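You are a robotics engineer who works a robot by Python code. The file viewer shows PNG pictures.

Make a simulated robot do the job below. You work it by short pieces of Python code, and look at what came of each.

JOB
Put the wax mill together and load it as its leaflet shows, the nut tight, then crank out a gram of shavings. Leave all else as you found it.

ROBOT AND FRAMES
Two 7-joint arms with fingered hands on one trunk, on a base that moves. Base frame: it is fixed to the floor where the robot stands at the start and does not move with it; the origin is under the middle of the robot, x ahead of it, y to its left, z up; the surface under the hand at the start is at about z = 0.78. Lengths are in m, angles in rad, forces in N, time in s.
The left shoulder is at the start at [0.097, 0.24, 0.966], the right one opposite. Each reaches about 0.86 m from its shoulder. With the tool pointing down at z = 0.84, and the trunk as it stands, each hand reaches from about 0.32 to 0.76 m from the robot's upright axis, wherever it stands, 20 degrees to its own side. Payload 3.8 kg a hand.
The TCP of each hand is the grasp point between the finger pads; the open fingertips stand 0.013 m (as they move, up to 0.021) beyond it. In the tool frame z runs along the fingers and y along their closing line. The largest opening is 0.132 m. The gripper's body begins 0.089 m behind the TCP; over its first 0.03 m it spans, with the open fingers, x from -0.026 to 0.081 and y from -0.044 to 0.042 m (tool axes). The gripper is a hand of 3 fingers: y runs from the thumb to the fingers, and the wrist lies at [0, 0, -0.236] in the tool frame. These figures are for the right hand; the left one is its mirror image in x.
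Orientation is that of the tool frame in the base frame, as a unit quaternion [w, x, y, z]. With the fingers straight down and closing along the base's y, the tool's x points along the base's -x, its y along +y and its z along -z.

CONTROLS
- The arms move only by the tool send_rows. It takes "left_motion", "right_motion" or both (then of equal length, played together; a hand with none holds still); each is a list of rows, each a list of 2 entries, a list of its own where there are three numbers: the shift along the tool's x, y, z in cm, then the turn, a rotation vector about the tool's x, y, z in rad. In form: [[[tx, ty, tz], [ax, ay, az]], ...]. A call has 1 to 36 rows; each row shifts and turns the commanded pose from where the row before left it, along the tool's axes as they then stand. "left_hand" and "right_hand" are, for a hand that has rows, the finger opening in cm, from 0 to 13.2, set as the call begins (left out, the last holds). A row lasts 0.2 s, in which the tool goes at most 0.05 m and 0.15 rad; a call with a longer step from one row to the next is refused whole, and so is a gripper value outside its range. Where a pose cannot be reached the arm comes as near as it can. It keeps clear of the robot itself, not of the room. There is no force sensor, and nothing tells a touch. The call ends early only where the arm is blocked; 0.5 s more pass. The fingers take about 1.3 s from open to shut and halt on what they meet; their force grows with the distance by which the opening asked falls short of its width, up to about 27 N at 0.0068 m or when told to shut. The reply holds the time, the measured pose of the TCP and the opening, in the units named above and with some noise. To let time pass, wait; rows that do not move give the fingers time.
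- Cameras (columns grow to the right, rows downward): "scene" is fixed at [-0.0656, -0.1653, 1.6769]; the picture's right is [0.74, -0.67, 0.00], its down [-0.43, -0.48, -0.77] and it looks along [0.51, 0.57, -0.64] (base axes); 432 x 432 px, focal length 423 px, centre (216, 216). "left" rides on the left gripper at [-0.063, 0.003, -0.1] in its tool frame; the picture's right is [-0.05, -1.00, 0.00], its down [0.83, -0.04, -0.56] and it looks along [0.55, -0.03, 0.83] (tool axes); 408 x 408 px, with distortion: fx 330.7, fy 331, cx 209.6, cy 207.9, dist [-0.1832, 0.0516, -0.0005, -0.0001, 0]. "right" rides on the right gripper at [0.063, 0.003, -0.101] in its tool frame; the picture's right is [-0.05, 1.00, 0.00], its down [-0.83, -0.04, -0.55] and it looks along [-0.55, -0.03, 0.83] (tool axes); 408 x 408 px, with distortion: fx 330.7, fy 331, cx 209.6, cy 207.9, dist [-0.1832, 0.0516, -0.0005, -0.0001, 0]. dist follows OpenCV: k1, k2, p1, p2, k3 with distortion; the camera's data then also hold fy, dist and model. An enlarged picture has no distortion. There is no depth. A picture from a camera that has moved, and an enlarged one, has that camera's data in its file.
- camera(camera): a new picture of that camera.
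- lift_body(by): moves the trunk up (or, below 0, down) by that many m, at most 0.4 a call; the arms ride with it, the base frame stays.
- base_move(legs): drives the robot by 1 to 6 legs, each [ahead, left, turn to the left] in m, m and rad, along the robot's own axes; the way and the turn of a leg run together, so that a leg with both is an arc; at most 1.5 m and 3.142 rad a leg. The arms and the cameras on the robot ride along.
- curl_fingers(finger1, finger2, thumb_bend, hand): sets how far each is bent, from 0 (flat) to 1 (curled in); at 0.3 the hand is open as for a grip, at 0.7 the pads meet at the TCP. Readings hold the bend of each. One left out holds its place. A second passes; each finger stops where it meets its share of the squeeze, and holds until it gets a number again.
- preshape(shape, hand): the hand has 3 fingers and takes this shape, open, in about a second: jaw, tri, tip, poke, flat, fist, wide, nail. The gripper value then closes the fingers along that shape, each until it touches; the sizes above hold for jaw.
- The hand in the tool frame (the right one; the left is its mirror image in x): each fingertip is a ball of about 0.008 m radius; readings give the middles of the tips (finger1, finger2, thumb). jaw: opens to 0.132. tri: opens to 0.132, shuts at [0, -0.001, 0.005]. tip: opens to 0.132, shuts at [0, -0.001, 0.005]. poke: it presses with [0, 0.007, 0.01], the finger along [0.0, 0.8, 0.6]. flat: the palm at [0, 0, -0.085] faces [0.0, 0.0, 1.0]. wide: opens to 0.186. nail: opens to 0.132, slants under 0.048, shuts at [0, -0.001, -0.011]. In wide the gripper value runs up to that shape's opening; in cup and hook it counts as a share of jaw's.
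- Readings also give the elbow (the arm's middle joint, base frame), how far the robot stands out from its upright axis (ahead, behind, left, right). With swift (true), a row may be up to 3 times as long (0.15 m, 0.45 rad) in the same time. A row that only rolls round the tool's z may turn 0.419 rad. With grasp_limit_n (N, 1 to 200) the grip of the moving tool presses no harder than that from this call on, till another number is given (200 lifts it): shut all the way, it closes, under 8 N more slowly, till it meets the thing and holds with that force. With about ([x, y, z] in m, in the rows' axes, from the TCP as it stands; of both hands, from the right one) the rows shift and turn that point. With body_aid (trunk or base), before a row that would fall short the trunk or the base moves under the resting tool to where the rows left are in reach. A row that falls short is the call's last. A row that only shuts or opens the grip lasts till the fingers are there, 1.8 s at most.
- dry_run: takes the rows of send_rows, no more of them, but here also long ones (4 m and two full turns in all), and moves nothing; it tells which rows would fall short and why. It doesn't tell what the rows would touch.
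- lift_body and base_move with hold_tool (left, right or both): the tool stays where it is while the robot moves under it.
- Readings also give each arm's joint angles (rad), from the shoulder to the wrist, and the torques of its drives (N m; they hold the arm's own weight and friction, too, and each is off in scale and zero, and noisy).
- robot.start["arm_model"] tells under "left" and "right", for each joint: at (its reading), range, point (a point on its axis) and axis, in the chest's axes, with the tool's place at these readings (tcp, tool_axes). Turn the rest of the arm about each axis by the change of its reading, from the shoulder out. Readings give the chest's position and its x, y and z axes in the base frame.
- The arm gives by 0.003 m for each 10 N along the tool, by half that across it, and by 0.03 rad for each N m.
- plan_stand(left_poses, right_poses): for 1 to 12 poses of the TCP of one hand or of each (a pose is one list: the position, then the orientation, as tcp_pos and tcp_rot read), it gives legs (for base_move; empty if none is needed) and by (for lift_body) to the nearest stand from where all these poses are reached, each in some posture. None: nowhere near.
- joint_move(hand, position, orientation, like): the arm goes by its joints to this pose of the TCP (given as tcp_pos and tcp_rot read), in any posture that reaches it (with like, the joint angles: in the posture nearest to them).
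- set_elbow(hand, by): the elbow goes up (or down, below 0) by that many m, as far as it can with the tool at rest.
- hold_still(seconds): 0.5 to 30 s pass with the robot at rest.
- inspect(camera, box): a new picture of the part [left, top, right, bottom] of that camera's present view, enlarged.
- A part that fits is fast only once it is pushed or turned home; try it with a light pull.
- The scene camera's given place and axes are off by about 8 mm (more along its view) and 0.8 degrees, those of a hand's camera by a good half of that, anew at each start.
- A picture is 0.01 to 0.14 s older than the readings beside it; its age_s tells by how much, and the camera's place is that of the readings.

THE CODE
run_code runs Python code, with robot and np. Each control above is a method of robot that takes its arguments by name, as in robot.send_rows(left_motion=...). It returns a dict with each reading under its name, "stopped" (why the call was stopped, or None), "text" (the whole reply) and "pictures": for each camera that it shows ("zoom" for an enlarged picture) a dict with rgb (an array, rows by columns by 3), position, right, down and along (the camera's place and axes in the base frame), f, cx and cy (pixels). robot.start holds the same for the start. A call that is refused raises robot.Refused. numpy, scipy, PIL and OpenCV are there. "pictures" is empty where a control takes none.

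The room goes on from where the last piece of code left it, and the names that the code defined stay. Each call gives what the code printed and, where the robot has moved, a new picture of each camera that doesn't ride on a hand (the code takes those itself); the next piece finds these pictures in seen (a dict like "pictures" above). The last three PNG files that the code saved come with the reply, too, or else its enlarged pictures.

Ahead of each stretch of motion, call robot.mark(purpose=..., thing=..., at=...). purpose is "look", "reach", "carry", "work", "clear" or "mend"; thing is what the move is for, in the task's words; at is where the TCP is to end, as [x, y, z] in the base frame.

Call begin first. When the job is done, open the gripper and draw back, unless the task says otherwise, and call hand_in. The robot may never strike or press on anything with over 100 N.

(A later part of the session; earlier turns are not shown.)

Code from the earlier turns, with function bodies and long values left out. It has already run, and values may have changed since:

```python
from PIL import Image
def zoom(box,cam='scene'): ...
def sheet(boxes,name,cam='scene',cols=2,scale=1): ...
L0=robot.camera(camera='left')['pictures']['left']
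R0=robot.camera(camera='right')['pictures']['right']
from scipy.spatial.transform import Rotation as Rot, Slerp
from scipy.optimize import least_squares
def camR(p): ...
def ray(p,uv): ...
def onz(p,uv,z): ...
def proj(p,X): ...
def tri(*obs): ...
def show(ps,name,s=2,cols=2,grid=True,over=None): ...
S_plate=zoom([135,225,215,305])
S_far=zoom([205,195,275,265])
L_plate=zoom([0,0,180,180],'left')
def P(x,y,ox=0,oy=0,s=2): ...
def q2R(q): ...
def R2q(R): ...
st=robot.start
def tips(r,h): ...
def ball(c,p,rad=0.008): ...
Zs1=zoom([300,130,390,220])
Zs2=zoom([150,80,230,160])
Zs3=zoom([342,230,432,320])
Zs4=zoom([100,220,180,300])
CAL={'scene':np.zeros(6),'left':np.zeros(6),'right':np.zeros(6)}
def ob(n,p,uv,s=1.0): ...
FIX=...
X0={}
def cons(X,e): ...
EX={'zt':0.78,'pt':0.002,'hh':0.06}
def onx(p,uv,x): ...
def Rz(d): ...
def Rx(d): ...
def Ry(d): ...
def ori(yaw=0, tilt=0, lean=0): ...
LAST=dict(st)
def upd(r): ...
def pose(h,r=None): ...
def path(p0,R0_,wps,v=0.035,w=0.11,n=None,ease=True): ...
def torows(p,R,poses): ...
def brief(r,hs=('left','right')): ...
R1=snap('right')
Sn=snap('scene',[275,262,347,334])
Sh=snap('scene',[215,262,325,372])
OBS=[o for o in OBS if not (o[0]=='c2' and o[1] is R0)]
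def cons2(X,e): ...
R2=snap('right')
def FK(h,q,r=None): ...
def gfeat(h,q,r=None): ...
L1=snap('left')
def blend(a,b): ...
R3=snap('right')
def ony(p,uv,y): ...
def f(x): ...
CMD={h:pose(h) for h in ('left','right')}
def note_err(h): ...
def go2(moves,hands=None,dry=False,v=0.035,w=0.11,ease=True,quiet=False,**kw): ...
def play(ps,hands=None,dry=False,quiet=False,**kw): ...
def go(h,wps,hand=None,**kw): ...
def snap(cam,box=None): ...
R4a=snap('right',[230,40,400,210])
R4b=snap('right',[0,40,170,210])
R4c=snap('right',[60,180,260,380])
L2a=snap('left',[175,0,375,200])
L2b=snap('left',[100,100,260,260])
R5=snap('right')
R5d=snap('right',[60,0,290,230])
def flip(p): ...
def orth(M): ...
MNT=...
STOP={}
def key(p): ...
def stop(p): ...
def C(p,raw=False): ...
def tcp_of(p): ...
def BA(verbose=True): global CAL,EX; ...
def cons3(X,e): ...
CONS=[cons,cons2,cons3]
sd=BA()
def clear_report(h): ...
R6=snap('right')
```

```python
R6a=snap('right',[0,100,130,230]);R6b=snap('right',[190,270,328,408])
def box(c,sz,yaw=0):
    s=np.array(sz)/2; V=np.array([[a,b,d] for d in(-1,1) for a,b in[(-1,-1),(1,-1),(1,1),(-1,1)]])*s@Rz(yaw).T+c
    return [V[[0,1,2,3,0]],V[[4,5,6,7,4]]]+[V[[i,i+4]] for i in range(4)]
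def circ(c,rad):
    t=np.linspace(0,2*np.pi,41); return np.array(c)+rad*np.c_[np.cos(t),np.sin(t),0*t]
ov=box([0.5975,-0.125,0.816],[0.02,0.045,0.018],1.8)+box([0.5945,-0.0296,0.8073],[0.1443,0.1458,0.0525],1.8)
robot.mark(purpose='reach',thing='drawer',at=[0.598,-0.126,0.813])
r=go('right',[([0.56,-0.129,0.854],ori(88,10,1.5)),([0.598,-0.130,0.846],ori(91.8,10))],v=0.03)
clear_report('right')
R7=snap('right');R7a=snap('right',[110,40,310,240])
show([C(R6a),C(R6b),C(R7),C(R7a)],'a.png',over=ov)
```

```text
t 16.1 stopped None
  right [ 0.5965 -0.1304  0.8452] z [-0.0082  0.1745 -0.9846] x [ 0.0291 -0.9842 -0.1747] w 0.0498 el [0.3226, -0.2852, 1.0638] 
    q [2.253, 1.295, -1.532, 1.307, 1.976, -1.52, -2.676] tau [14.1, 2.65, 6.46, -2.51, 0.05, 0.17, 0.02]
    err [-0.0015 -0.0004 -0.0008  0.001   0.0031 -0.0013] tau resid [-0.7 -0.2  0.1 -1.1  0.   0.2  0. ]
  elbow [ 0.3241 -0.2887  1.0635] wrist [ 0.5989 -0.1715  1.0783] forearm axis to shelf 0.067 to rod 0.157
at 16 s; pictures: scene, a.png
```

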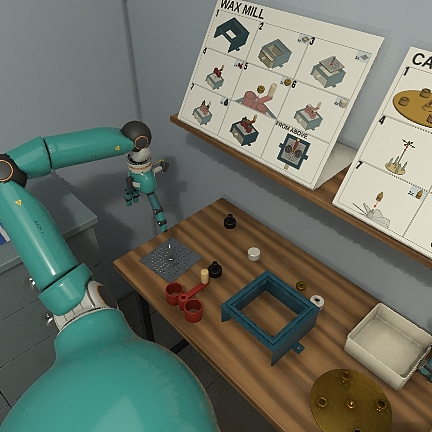

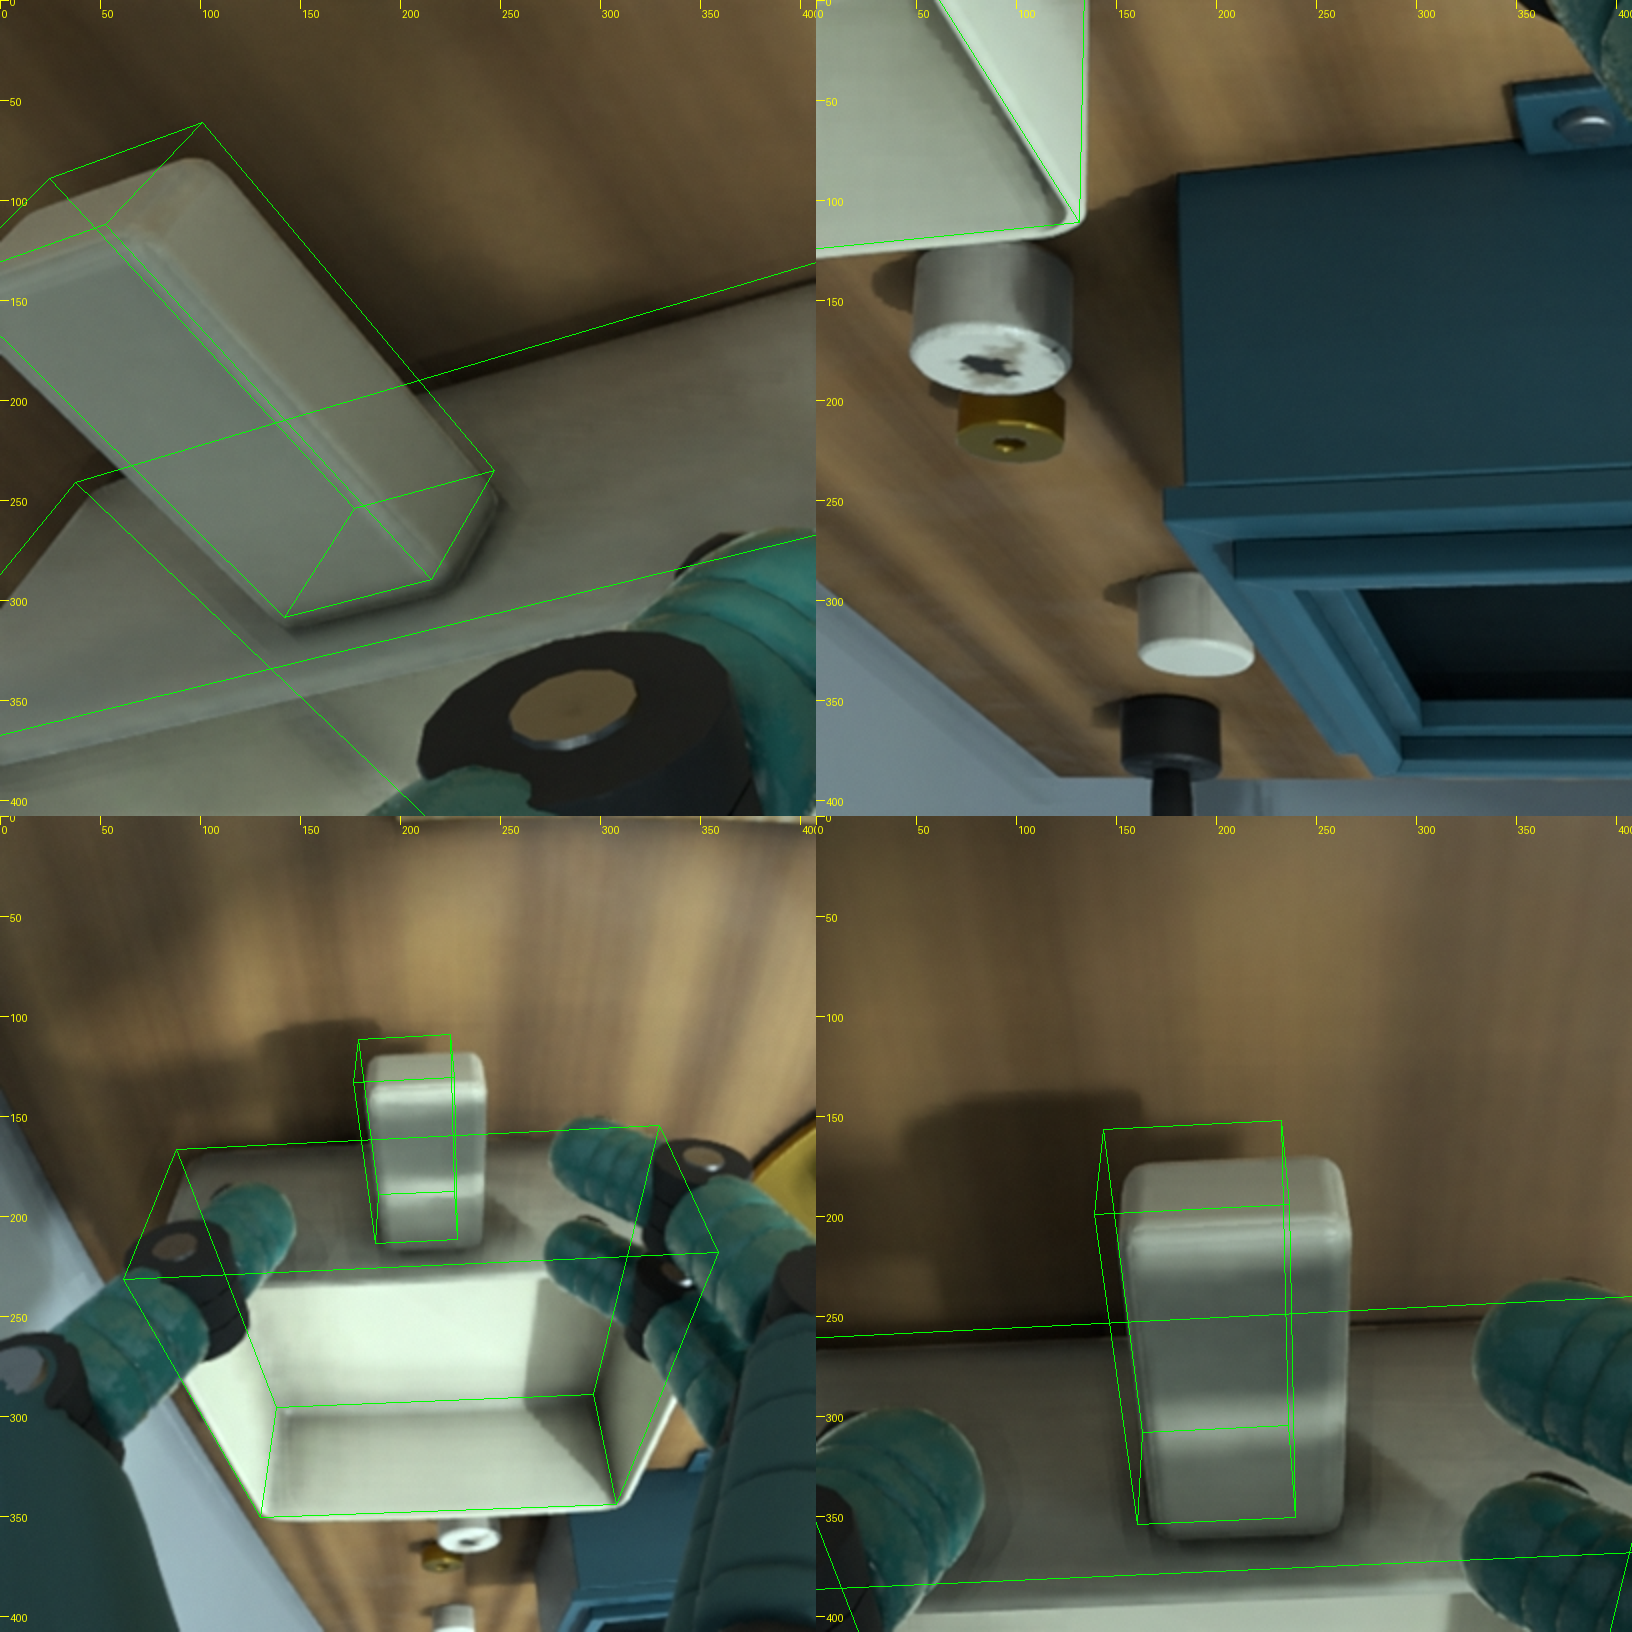

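```python
R7b=snap('right',[190,300,298,408])
ob('nut0',R6b,P(1010,445,816));ob('nut0',Sn,P(320,272));ob('nut0',R7,P(440,1561,0,816))
ob('s2',R6b,P(991,358,816),1.5);ob('s2',Sn,P(506,465),1.5);ob('s2',R7,P(469,1540,0,816))
ob('s1',R6b,P(1196,656,816),1.5);ob('s1',S_far,(393/1.3-.5,(1013-562)/1.3-.5),1.5)
ob('hfootBR',R6b,P(1177,174,816));ob('htopBR',R6b,P(1163,521,816));ob('screwR',R6b,P(1584,127,816),1.5)
ob('c4',R6,P(553,259),0.6)
ob('hb',R7a,P(1354,1226,816,816),2);ob('hc',R7a,P(1122,1235,816,816),2);ob('ha',R7a,P(1343,1153,816,816),2)
ob('hb',R6a,P(137,236),3);ob('ha',R6a,P(198,146),3)
ob('d2',R6b,P(1087,234,816),2);ob('d1',R6,P(322,368),1.5);ob('d3',R6,P(186,648),1);ob('d2',R7,P(626,1508,0,816),1);ob('d3',R7,P(261,1524,0,816),1)
def cons2(X,e):
    r=[(X[n][2]-X['c1'][2])/0.0003 for n in ('c3','c4')]
    r+=[(X[n][2]-X['d1'][2])/0.0005 for n in ('d2','d3','d4')]
    r+=list((X['d1']+X['d3']-X['d2']-X['d4'])[:2]/0.001)
    r+=list((X['ha']-X['hb'])[:2]/0.0007)+[(X['hb'][2]-X['hc'][2])/0.0005,((X['hb']+X['hc']-X['d1']-X['d4'])[0]/2-0.0012)/0.001]
    r+=list(((X['c1']+X['c2']+X['c3']+X['c4'])/4-X['cpin'])[:2]/0.0005)
    r+=[(X['s1'][2]-X['s2'][2])/0.0005]
    return r
CONS=[cons,cons2,cons3]
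sd=BA()
for n in ('ha','hb','hc','d1','d2','d3','d4','nut0','s1','s2','htopL','htopR','htopBL','htopBR'): print(n,X0[n],sd[n])
zt=EX['zt']; print(tcp_of(R7)[0],CMD['right'][0])
```

```text
cost 90.88915019912486 373 195
scene [-0.016  -0.0088 -0.007   0.0022  0.0031 -0.012 ] sd [0.003  0.0027 0.0023 0.003  0.0032 0.0019]
left [ 0.0005  0.0102 -0.0006  0.0051 -0.0037 -0.0062] sd [0.0052 0.0042 0.0029 0.0018 0.0019 0.0013]
right [-0.0118 -0.0014  0.0017  0.0007 -0.003  -0.0072] sd [0.0021 0.0025 0.0021 0.0007 0.001  0.0009]
{'zt': (0.7823, 0.0015), 'pt': (0.0021, 0.0007), 'hh': (0.0665, 0.0006)}
  bad hfootR ('right', np.float64(0.2418), np.float64(0.0138), np.float64(1.0372)) [-0.4367 -2.5109]
  bad hfootR ('scene', np.float64(-0.0656), np.float64(-0.1653), np.float64(1.6769)) [2.96   1.0815]
  bad c2 ('scene', np.float64(-0.0656), np.float64(-0.1653), np.float64(1.6769)) [-0.5102  3.01  ]
  bad nut0 ('right', np.float64(0.5965), np.float64(-0.2086), np.float64(0.9346)) [0.8685 2.8175]
ha [ 0.5827 -0.1479  0.8146] [0.0007 0.0007 0.0014]
hb [ 0.5825 -0.1475  0.828 ] [0.0007 0.0006 0.0013]
hc [ 0.6057 -0.1469  0.828 ] [0.0007 0.0007 0.0013]
d1 [ 0.5207 -0.1041  0.8363] [0.0008 0.0007 0.0013]
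d2 [0.5182 0.0403 0.8362] [0.0007 0.0006 0.0013]
d3 [0.6627 0.0441 0.8361] [0.001  0.0008 0.0014]
d4 [ 0.6651 -0.1006  0.8363] [0.0013 0.001  0.0014]
nut0 [0.5892 0.2255 0.7965] [0.001  0.0011 0.0017]
s1 [0.5788 0.395  0.8014] [0.0014 0.0015 0.0017]
s2 [0.574  0.1623 0.8016] [0.0009 0.001  0.0016]
htopL [0.3523 0.2894 0.849 ] [0.0008 0.001  0.0014]
htopR [0.3569 0.1199 0.8482] [0.0007 0.0007 0.0015]
htopBL [0.5222 0.2943 0.8489] [0.0009 0.0009 0.0014]
htopBR [0.5269 0.1248 0.8491] [0.0007 0.0007 0.0014]
[ 0.5969 -0.1299  0.8452] [ 0.598 -0.13   0.846]
at 16 s; pictures: 109_zoom.png
```

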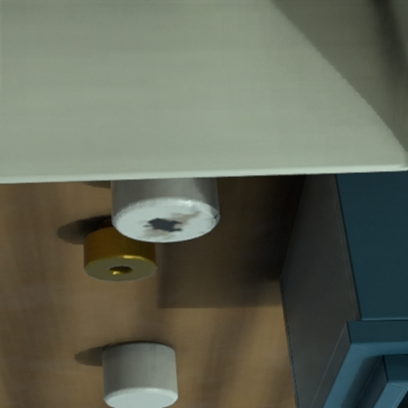

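```python
robot.mark(purpose='reach',thing='drawer',at=[0.594,-0.130,0.825])
r=go('right',[([0.5955,-0.1303,0.8245],ori(91.5,10))],v=0.015,quiet=True)
def grip(h,w,n=1,**kw): return play({h:[CMD[h]]*n},{h:w},**kw)
r=grip('right',0.0)
print(LAST['right_fingertips'],LAST['right_bend'])
R8=snap('right'); Sx=snap('scene',[332,300,432,400]); show([R8,Sx],'a.png')
```

```text
t 19.3 stopped None
  right [ 0.5954 -0.1311  0.8237] z [-0.0075  0.1718 -0.9851] x [ 0.0206 -0.9849 -0.1719] w 0.0206 el [0.3228, -0.2927, 1.0539] 
    q [2.211, 1.306, -1.531, 1.344, 1.96, -1.475, -2.656] tau [14.17, 2.53, 6.59, -3.08, 0.2, 0.09, -0.04]
    err [-0.0001 -0.0008 -0.0008 -0.0018  0.0038 -0.0046] tau resid [-0.6 -0.7  0.1 -1.7  0.2  0.1 -0. ]
[[0.0121, 0.0181, 0.0049], [-0.0117, 0.0183, 0.005], [0.0004, -0.0171, 0.0031]] [0.64, 0.64, 0.64]
at 19 s; pictures: scene, a.png
```

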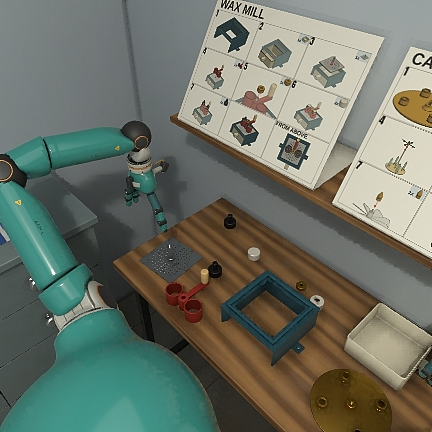

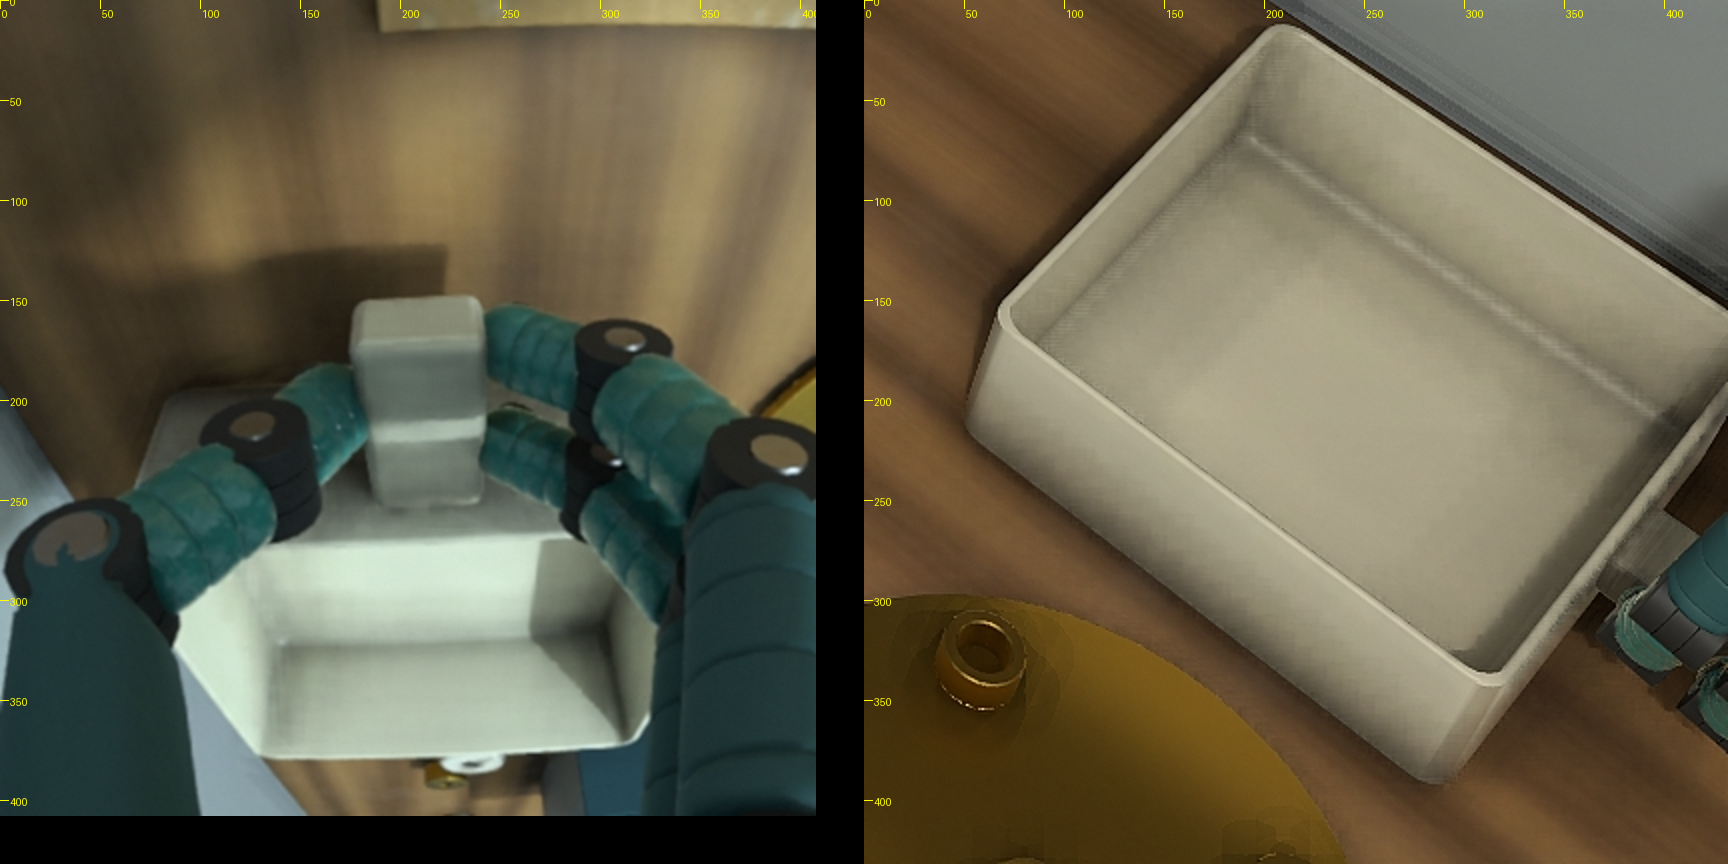

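```python
robot.mark(purpose='carry',thing='drawer',at=[0.2,0.2,0.826])
r=go('right',[([0.592,-0.1303,0.845],ori(91.5,10.5)),([0.58,-0.13,0.858],ori(91.5,11))],v=0.012)
print(LAST['right_fingertips']); clear_report('right')
R9=snap('right'); Sx2=snap('scene',[322,300,422,400]); show([R9,Sx2],'a.png')
Image.fromarray(blend(R8['rgb'],R9['rgb'])).resize((816,816),Image.BICUBIC).save('b.png')
```

```text
t 20.8 stopped None
  right [ 0.5799 -0.1311  0.8594] z [-0.0029  0.1915 -0.9815] x [ 0.0296 -0.981  -0.1915] w 0.0199 el [0.3076, -0.3016, 1.0695] 
    q [2.293, 1.36, -1.543, 1.4, 2.002, -1.517, -2.639] tau [13.48, 1.95, 7.16, -3.19, 0.4, 0.15, -0.04]
    err [-0.0001 -0.0011  0.0014  0.0008 -0.0028  0.0034] tau resid [-0.6 -0.3  0.7 -1.7  0.4  0.2 -0. ]
[[0.0121, 0.0181, 0.0049], [-0.0117, 0.0183, 0.005], [0.0004, -0.0171, 0.0031]]
  elbow [ 0.3087 -0.3024  1.0713] wrist [ 0.5789 -0.1759  1.0918] forearm axis to shelf 0.053 to rod 0.153
at 21 s; pictures: scene, a.png, b.png
```

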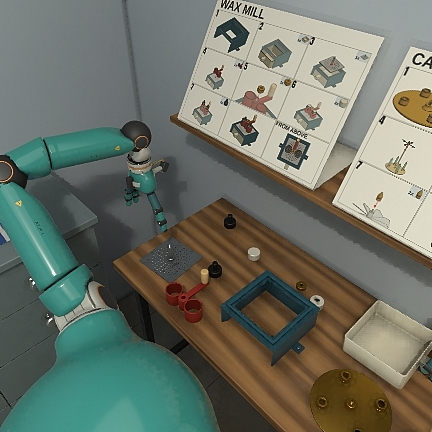

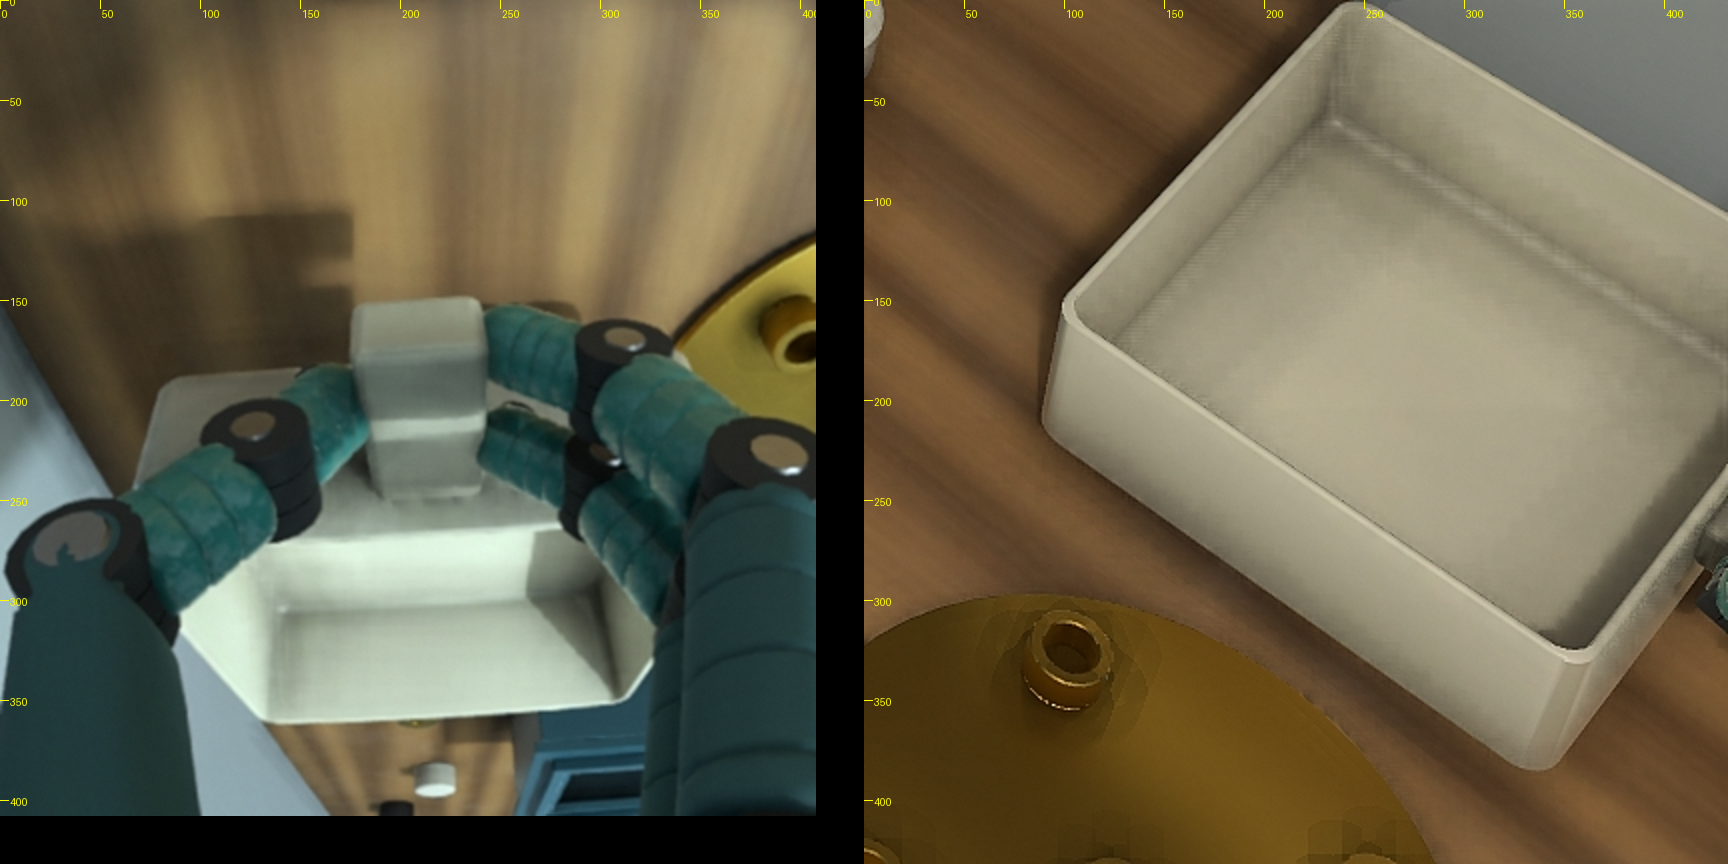

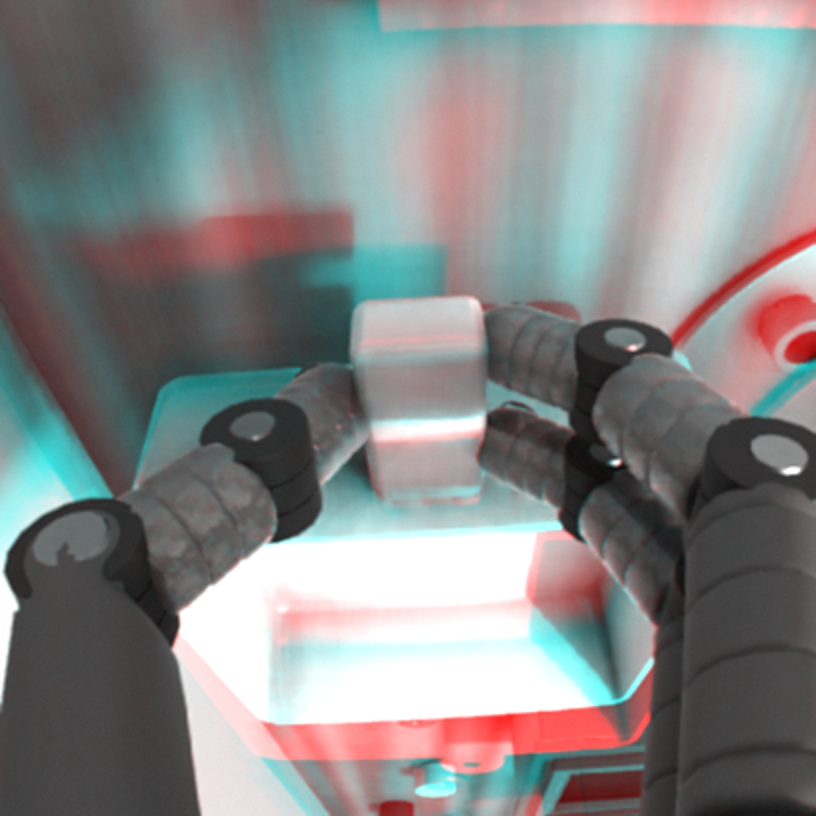

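```python
def dist2poly(uv,Q):
    a=Q[:-1];b=Q[1:];d=b-a; t=np.clip(((uv-a)*d).sum(1)/(d*d).sum(1),0,1); e=uv-(a+t[:,None]*d)
    i=np.argmin((e*e).sum(1)); return (d[i,0]*e[i,1]-d[i,1]*e[i,0])/np.linalg.norm(d[i]) if 0<t[i]<1 else np.sign(d[i,0]*e[i,1]-d[i,1]*e[i,0]+1e-12)*np.linalg.norm(e[i])
def line(a,b): return np.linspace(a,b,9)
def fitcurves(model,x0,items,prior=None,sig=1.0,verbose=True):
    # items: (pic,curve name,[uv...]); model(x)->dict name->polyline (world)
    its=[(C(p) if 'cam' in p and not p.get('fixed') else p,n,np.array(u,float)) for p,n,u in items]
    def f(x):
        M=model(x); r=[]
        for p,n,U in its:
            Q=proj(p,M[n]); s=np.hypot(sig,0.001*p['f'] if p['cam']!='scene' else 0.0004*p['f'])
            if len(Q)==1: r+=list((Q[0]-U[0])/s)
            else: r+=[dist2poly(u,Q)/s for u in U]
        if prior is not None: r+=list((x-x0)/np.array(prior))
        return np.array(r)
    x0=np.array(x0,float); s=least_squares(f,x0,x_scale=0.001,diff_step=None,loss='soft_l1',f_scale=2)
    sd=np.sqrt(np.diag(np.linalg.pinv(s.jac.T@s.jac)))
    if verbose: print('fit',s.x,'\n sd',sd,'rms %.2f max %.1f'%(np.sqrt((s.fun**2).mean()),np.abs(s.fun).max()))
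    return s.x
DL,DW,DH=0.1445,0.1445,0.054
def drawer_local():
    l,w,h=DL/2,DW/2,DH
    return {'topB':line([l,-w,h],[l,w,h]),'topF':line([-l,-w,h],[-l,w,h]),'topL':line([-l,w,h],[l,w,h]),'topR':line([-l,-w,h],[l,-w,h]),
     'botB':line([l,-w,0],[l,w,0]),'botF':line([-l,-w,0],[-l,w,0]),'botL':line([-l,w,0],[l,w,0]),'botR':line([-l,-w,0],[l,-w,0]),
     'hEnd':line([-l-0.045,-.011,0.0457],[-l-0.045,.011,0.0457]),'hL':line([-l-0.045,.011,0.045],[-l,.011,0.045]),'hR':line([-l-0.045,-.011,0.045],[-l,-.011,0.045])}
def T6(x): return np.array(x[:3]),Rot.from_euler('ZYX',x[3:6]).as_matrix()
def drawer_model(x):
    t,R=T6(x); return {k:v@R.T+t for k,v in drawer_local().items()}
def PP(l,ox=0,oy=0,s=2): return [P(a,b,ox,oy,s) for a,b in l]
xa=fitcurves(drawer_model,[0.592,-0.03,zt,np.radians(91.5),0,0],[(Sx,'botL',PP([(990,451),(1395,767)],864)),(Sx,'topB',PP([(1012,288),(1255,37)],864)),(Sx,'topR',PP([(1310,34),(1720,298)],864)),
   (R8,'topB',PP([(290,760),(600,748)])),(R8,'botF',PP([(190,391),(270,386)])),(R8,'topR',PP([(185,657),(245,742)])),(R8,'hEnd',PP([(365,346),(470,343)])),(R8,'hR',PP([(354,380),(370,490)])),(R8,'hL',PP([(486,370),(483,490)]))])
print(np.degrees(xa[3:]))
xb=fitcurves(drawer_model,xa+[-0.015,0,0.02,0,0.1,0],[(Sx2,'botL',PP([(1065,446),(1500,757)],864)),(Sx2,'topB',PP([(1075,282),(1330,14)],864)),(Sx2,'topR',PP([(1390,12),(1720,208)],864)),
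   (R9,'topB',PP([(290,723),(600,704)])),(R9,'botF',PP([(185,377),(300,368)])),(R9,'topR',PP([(190,640),(250,710)])),(R9,'hEnd',PP([(365,354),(470,349)])),(R9,'hR',PP([(354,380),(370,480)])),(R9,'hL',PP([(486,370),(480,485)]))])
print(np.degrees(xb[3:])); print(drawer_model(xb)['botB'][[0,-1]],drawer_model(xb)['botF'][[0,-1]])
show([C(R9),C(Sx2)],'a.png',over=list(drawer_model(xb).values()))
```

```text
fit [ 0.5925 -0.0297  0.7828  1.598  -0.0009 -0.006 ] 
 sd [0.0005 0.0006 0.0005 0.0041 0.0043 0.0074] rms 1.48 max 2.7
[91.5561 -0.0508 -0.3441]
fit [ 0.5778 -0.033   0.8103  1.5997  0.0709 -0.0302] 
 sd [0.0005 0.0005 0.0005 0.0041 0.0039 0.0073] rms 1.27 max 2.5
[91.6579  4.0646 -1.7318]
[[0.6479 0.0413 0.8073]
 [0.5035 0.0368 0.803 ]] [[ 0.652  -0.1028  0.8176]
 [ 0.5077 -0.1072  0.8132]]
at 21 s; pictures: a.png
```

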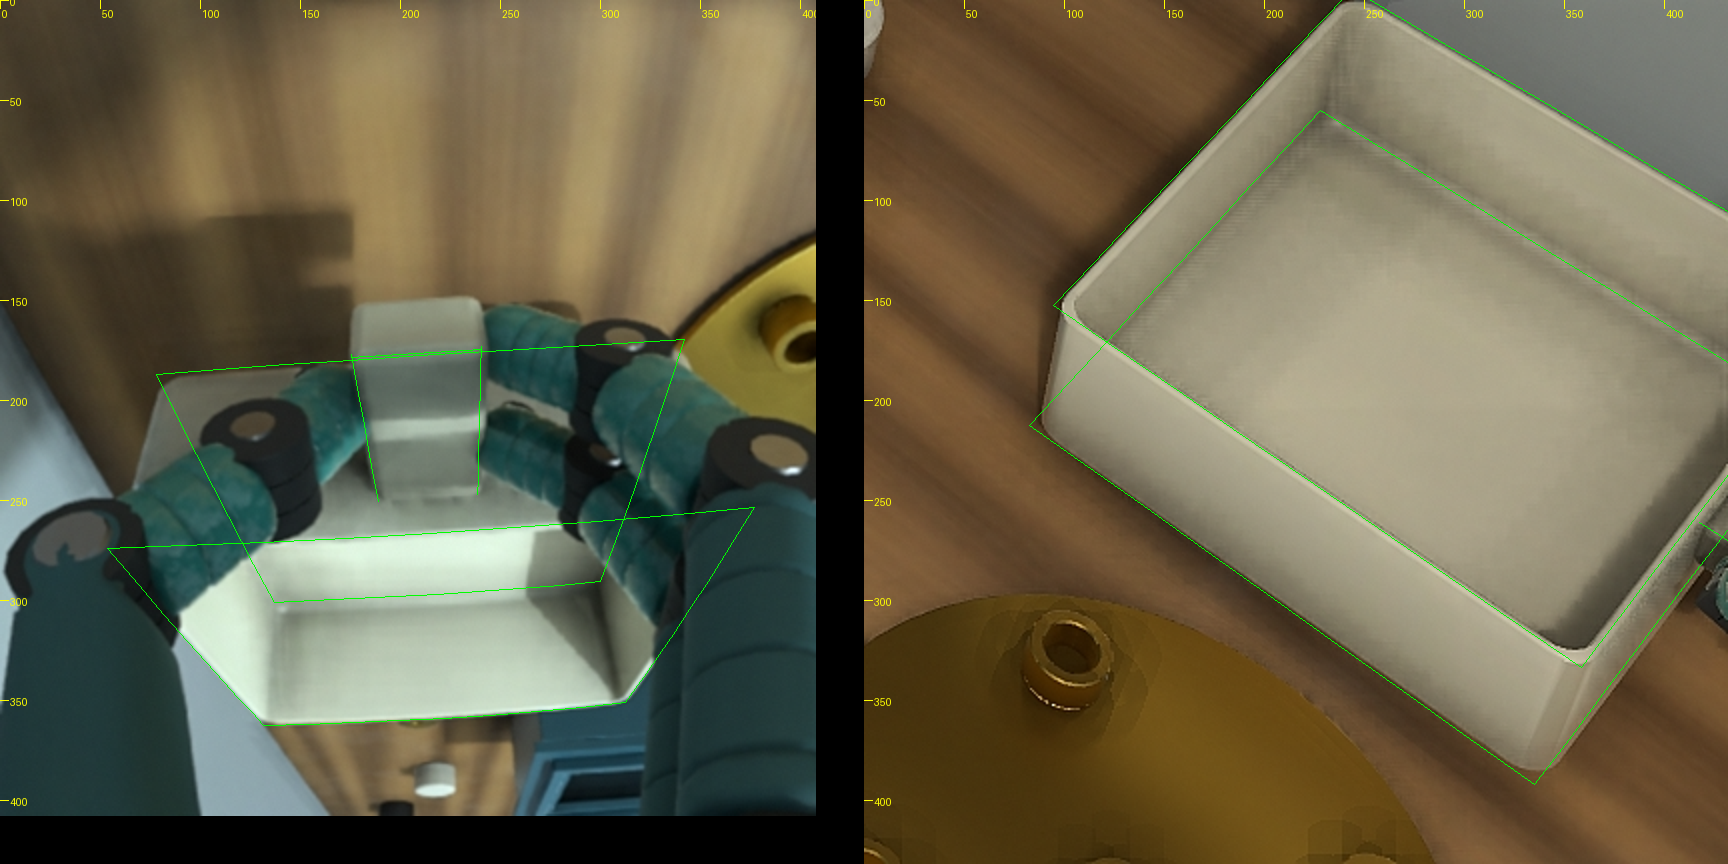

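```python
wR=[([0.52,-0.117,0.869],ori(90,16)),([0.44,-0.10,0.897],ori(80,17)),([0.375,-0.04,0.935],ori(48,17)),([0.345,0.145,0.925],ori(1.6,16))]
wL=[([0.39,0.495,0.945],ori(6,0))]
r=go2({'right':wR,'left':wL},dry=True,v=0.03,w=0.1)
for bx,by in [(-0.16,0.05),(-0.13,0.05)]:
    sh=np.array([bx,by,0])
    r=go('right',wR+[(np.array([0.178,0.2,0.83])-sh,ori(1.6,15)),(np.array([0.335,0.205,0.826])-sh,ori(1.6,15))],dry=True,v=0.049,w=0.148,ease=False)
print([onz(C(Zs3),P(0,1305,0,864),zt),onz(C(Zs3),P(640,1727,0,864),zt),onz(C(S_far),(106,15),zt),onz(C(R4c),P(1470,1352,816,816),zt),onz(C(R4c),P(1630,1342,816,816),zt),onz(C(R6b),P(1060,776,816),zt),onz(C(R6b),P(820,588,816),zt)])
for xw in (0.70,0.71):
    b=[onx(C(Zs1),P(*q),xw) for q in [(360,112),(552,197)]]; zs=b[0][2]-0.004
    print(xw,zs,'front',onz(C(Zs1),P(0,570),zs),onz(C(Zs2),P(1081,393,864),zs))
```

```text
21 every row is in reach
left fingertips at the last pose, as now bent (base frame): [[0.393, 0.569, 0.94], [0.37, 0.567, 0.94], [0.397, 0.42, 0.941]]
right fingertips at the last pose, as now bent (base frame): [[0.334, 0.163, 0.917], [0.357, 0.163, 0.924], [0.346, 0.128, 0.922]]
28 every row is in reach
right fingertips at the last pose, as now bent (base frame): [[0.483, 0.173, 0.819], [0.507, 0.173, 0.825], [0.495, 0.138, 0.824]]
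30 every row is in reach
right fingertips at the last pose, as now bent (base frame): [[0.454, 0.173, 0.818], [0.477, 0.173, 0.824], [0.466, 0.138, 0.823]]
[array([0.7083, 0.1776, 0.7823]), array([ 0.7134, -0.0214,  0.7823]), array([0.6937, 0.6588, 0.7823]), array([0.7099, 0.0489, 0.7823]), array([0.7086, 0.0971, 0.7823]), array([0.6927, 0.6428, 0.7823]), array([0.7035, 0.3822, 0.7823])]
0.7 1.1675822330326548 front [0.4999 0.2183 1.1676] [0.4888 0.6352 1.1676]
0.71 1.1609631839988355 front [0.5072 0.2234 1.161 ] [0.496  0.6456 1.161 ]
at 21 s; pictures: scene
```

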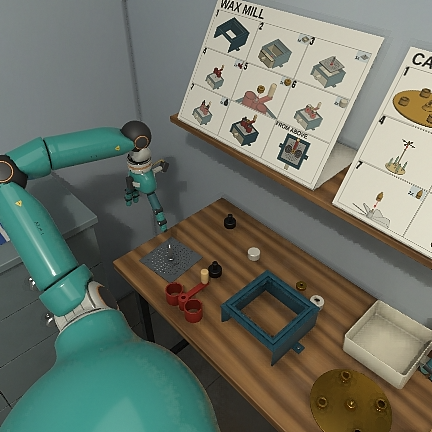

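```python
robot.mark(purpose='carry',thing='drawer',at=[0.18,0.2,0.83])
wR[-1]=([0.322,0.148,0.915],ori(1.6,16))
r=go2({'right':wR,'left':wL},{'left':4.0},v=0.03,w=0.1)
clear_report('right')
R10=snap('right');L3=snap('left');L3a=snap('left',[0,0,260,260])
def base(legs,**kw):
    a=np.array(LAST['robot x, y, heading']); old={h:pose(h) for h in CMD}; c0=np.array(LAST['chest position']);A0=np.array(LAST['chest axes']).T
    r=upd(robot.base_move(legs=legs,**kw)); b=np.array(LAST['robot x, y, heading'])
    print('base',a,'->',b,'stopped',r['stopped'])
    c1=np.array(LAST['chest position']);A1=np.array(LAST['chest axes']).T
    dth=np.arctan2(-A1[0,1],A1[1,1])-np.arctan2(-A0[0,1],A0[1,1]); D=Rz(np.degrees(dth))
    for h in CMD:
        if kw.get('hold_tool') in (h,'both'): continue
        d=c1-c0;d[2]=0
        CMD[h]=(c0+d+D@(CMD[h][0]-c0),D@CMD[h][1])
    for h in CMD: print(h,CMD[h][0],'err',note_err(h))
    return r
show([L3,R10],'a.png')
if not r['stopped']:
    r=base([[-0.14,0.05,0]])
    R11=snap('right');L4=snap('left');show([L4,R11],'b.png')
```

```text
t 25.7 stopped None
  right [0.3214 0.1489 0.9155] z [ 0.2772  0.0093 -0.9608] x [-0.9605 -0.0229 -0.2773] w 0.0199 el [0.3563, -0.1336, 1.1588] 
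    q [2.632, 0.817, -1.276, 2.248, 1.881, -1.571, 0.422] tau [11.69, 2.55, 5.32, -4.86, -0.38, -0.27, 0.0]
  left [0.3894 0.4957 0.9452] z [ 0.0038  0.0042 -1.    ] x [-0.9946 -0.1038 -0.0042] w 0.041 el [0.1194, 0.6274, 1.1779] 
    q [0.742, 2.334, 0.08, 1.95, -0.838, 1.501, -0.929] tau [6.11, 7.43, 4.46, -4.48, 0.02, -0.04, -0.04]
    err [-0.0006  0.0009  0.0005  0.0026 -0.0017 -0.0033] tau resid [ 1.1 -0.4  0.3 -1.6 -0.4 -0.3  0. ]
    err [-0.0006  0.0007  0.0002  0.0042 -0.0038 -0.0007] tau resid [-0.  -1.1 -0.5 -0.4  0.  -0.  -0. ]
  elbow [ 0.3575 -0.1336  1.1589] wrist [0.2556 0.1471 1.1415] forearm axis to shelf 0.142 to rod 0.293
base [-0.0207  0.1472 -0.003 ] -> [-0.1608  0.197   0.005 ] stopped None
left [0.25   0.5443 0.945 ] err [-0.0018  0.0008 -0.0002  0.0022 -0.0039 -0.0007]
right [0.1827 0.1972 0.915 ] err [-0.      0.0015 -0.0002  0.0023 -0.0017 -0.0033]
at 27 s; pictures: scene, a.png, b.png
```

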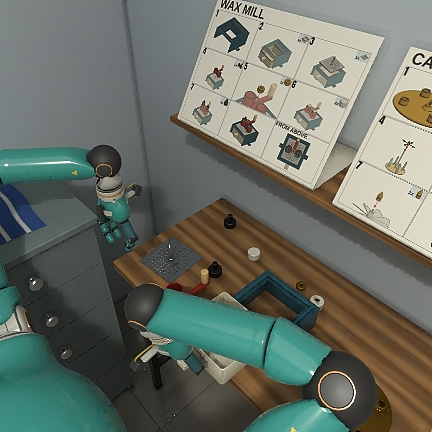

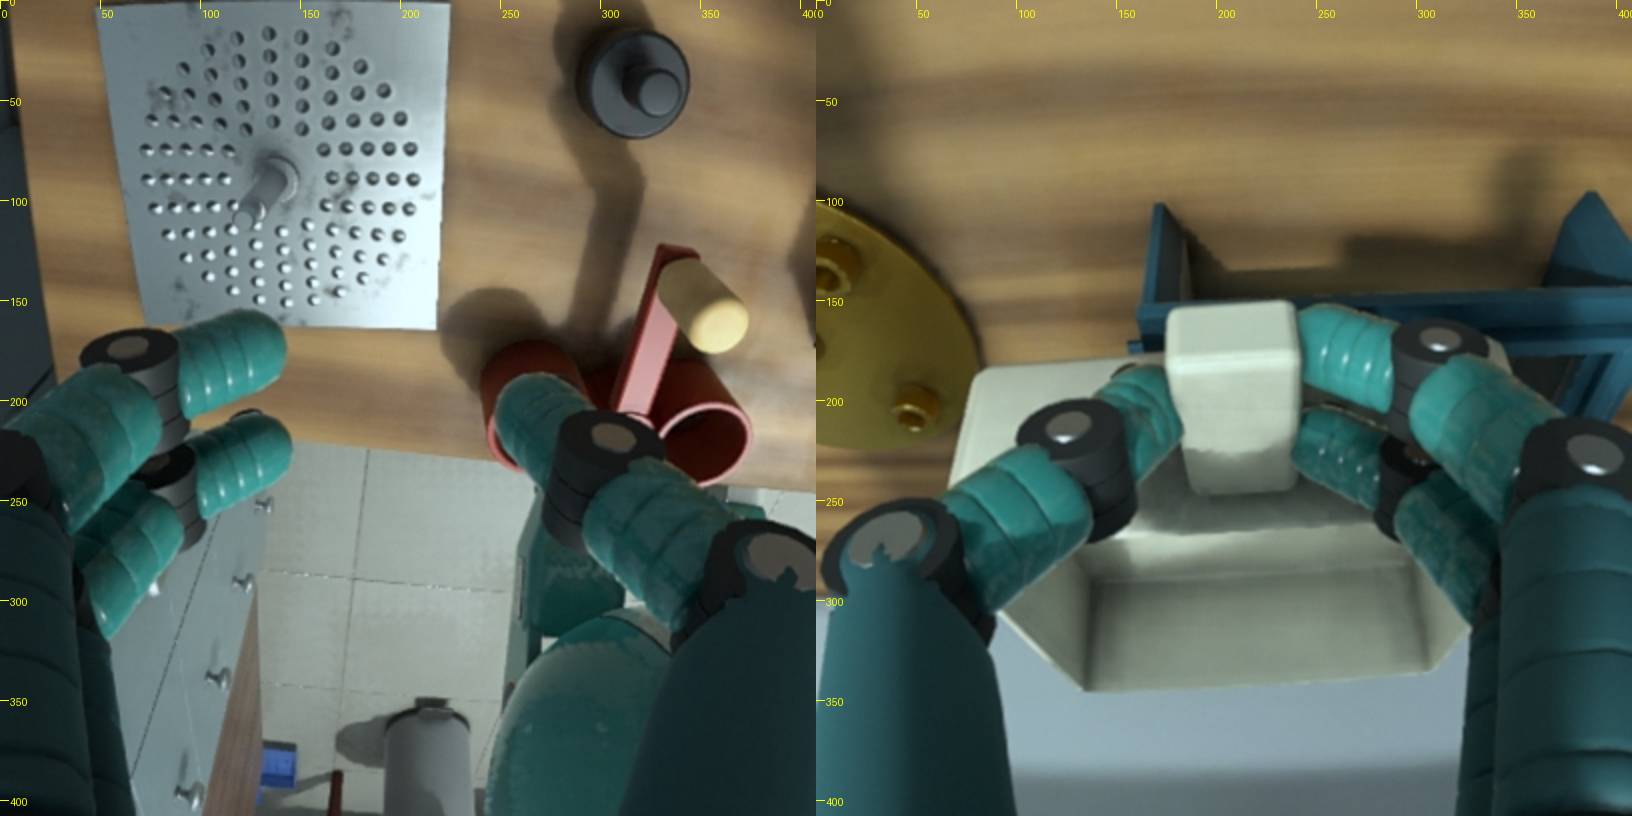

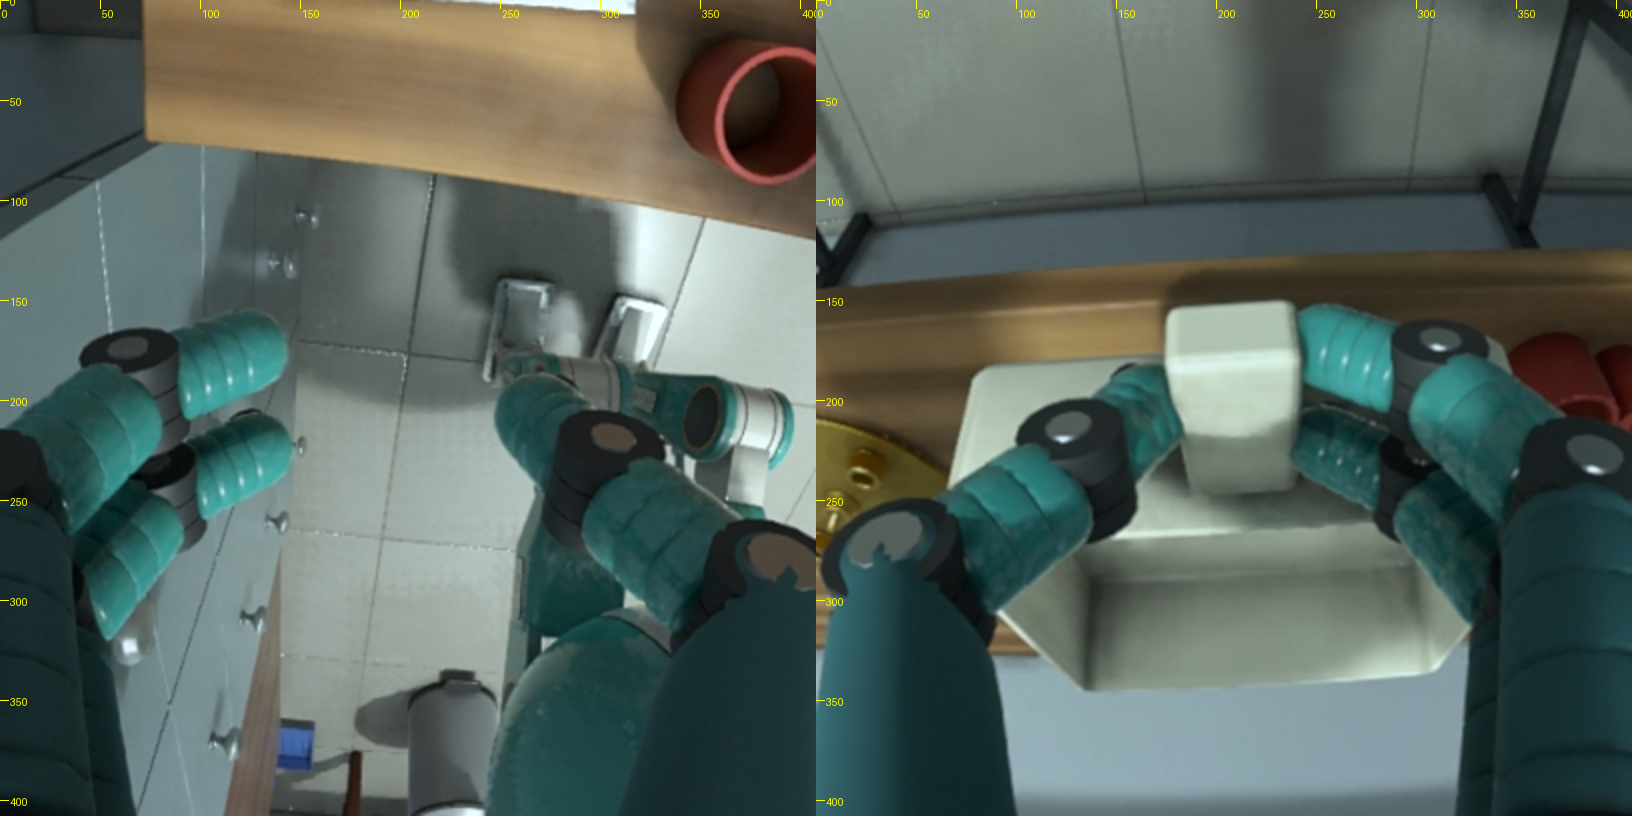

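```python
R11a=snap('right',[70,140,350,420-12]); Sy=snap('scene',[175,280,285,390])
show([R11a,Sy],'a.png')
def to_tool(x,p):
    t,T=tcp_of(p); a,A=T6(x); return T.T@(a-t),T.T@A
def from_tool(o,p):
    t,T=tcp_of(p); return np.r_[t+T@o[0],Rot.from_matrix(T@o[1]).as_euler('ZYX')]
og=to_tool(xb,R9)
xc=fitcurves(drawer_model,from_tool(og,R11),[(R11,'topB',PP([(1100,692),(1415,675)],816)),(R11,'botF',PP([(1000,366),(1110,359)],816)),(R11,'topR',PP([(1010,622),(1070,679)],816)),(R11,'topL',PP([(1465,632),(1442,663)],816)),
  (R11,'hEnd',PP([(1180,358),(1285,353)],816)),(R11,'hR',PP([(1170,385),(1187,480)],816)),(R11,'hL',PP([(1301,370),(1296,480)],816)),(R11,'topF',PP([(1130,537),(1360,522)],816))],prior=[.01,.01,.01,.1,.1,.1])
print(np.degrees(xc[3:])); print(drawer_model(xc)['botB'][[0,-1]],drawer_model(xc)['botF'][[0,-1]])
show([C(R11a),C(Sy)],'b.png',over=list(drawer_model(xc).values()))
for n,q in [('Lfoot out',(914,467)),('Lfoot in',(922,472)),('Lchamfer end',(964,461)),('Rfoot in',(1303,813)),('Rfoot out',(1312,821)),('inner back',(1263,222))]: print(n,onz(C(Sh),P(*q,864),zt))
for n,q in [('R out',(1155,204)),('R in',(1164,204)),('R chamfer',(1186,236)),('L out',(1597,192)),('L in',(1587,192)),('L chamfer',(1560,223))]: print(n,onz(C(R10),P(*q,816),zt))
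print('bar bottom',onx(C(R10),P(1400,292,816),0.355),onx(C(R10),P(1400,315,816),0.355))
```

```text
fit [ 0.2819  0.2023  0.8667  0.0324  0.0547 -0.0325] 
 sd [0.0014 0.0005 0.0005 0.0054 0.006  0.0071] rms 1.53 max 3.3
[ 1.8549  3.1333 -1.8624]
[[0.3564 0.1325 0.8651]
 [0.3515 0.2768 0.8604]] [[0.2122 0.1278 0.873 ]
 [0.2073 0.2721 0.8683]]
Lfoot out [0.3559 0.2888 0.7823]
Lfoot in [0.3566 0.2857 0.7823]
Lchamfer end [0.3695 0.2799 0.7823]
Rfoot in [0.3609 0.1238 0.7823]
Rfoot out [0.361  0.1203 0.7823]
inner back [0.5124 0.2834 0.7823]
R out [0.3617 0.1208 0.7823]
R in [0.3618 0.1241 0.7823]
R chamfer [0.3766 0.1312 0.7823]
L out [0.3579 0.2909 0.7823]
L in [0.358  0.2866 0.7823]
L chamfer [0.3726 0.28   0.7823]
bar bottom [0.355  0.1994 0.845 ] [0.355  0.1975 0.8553]
at 27 s; pictures: a.png, b.png
```

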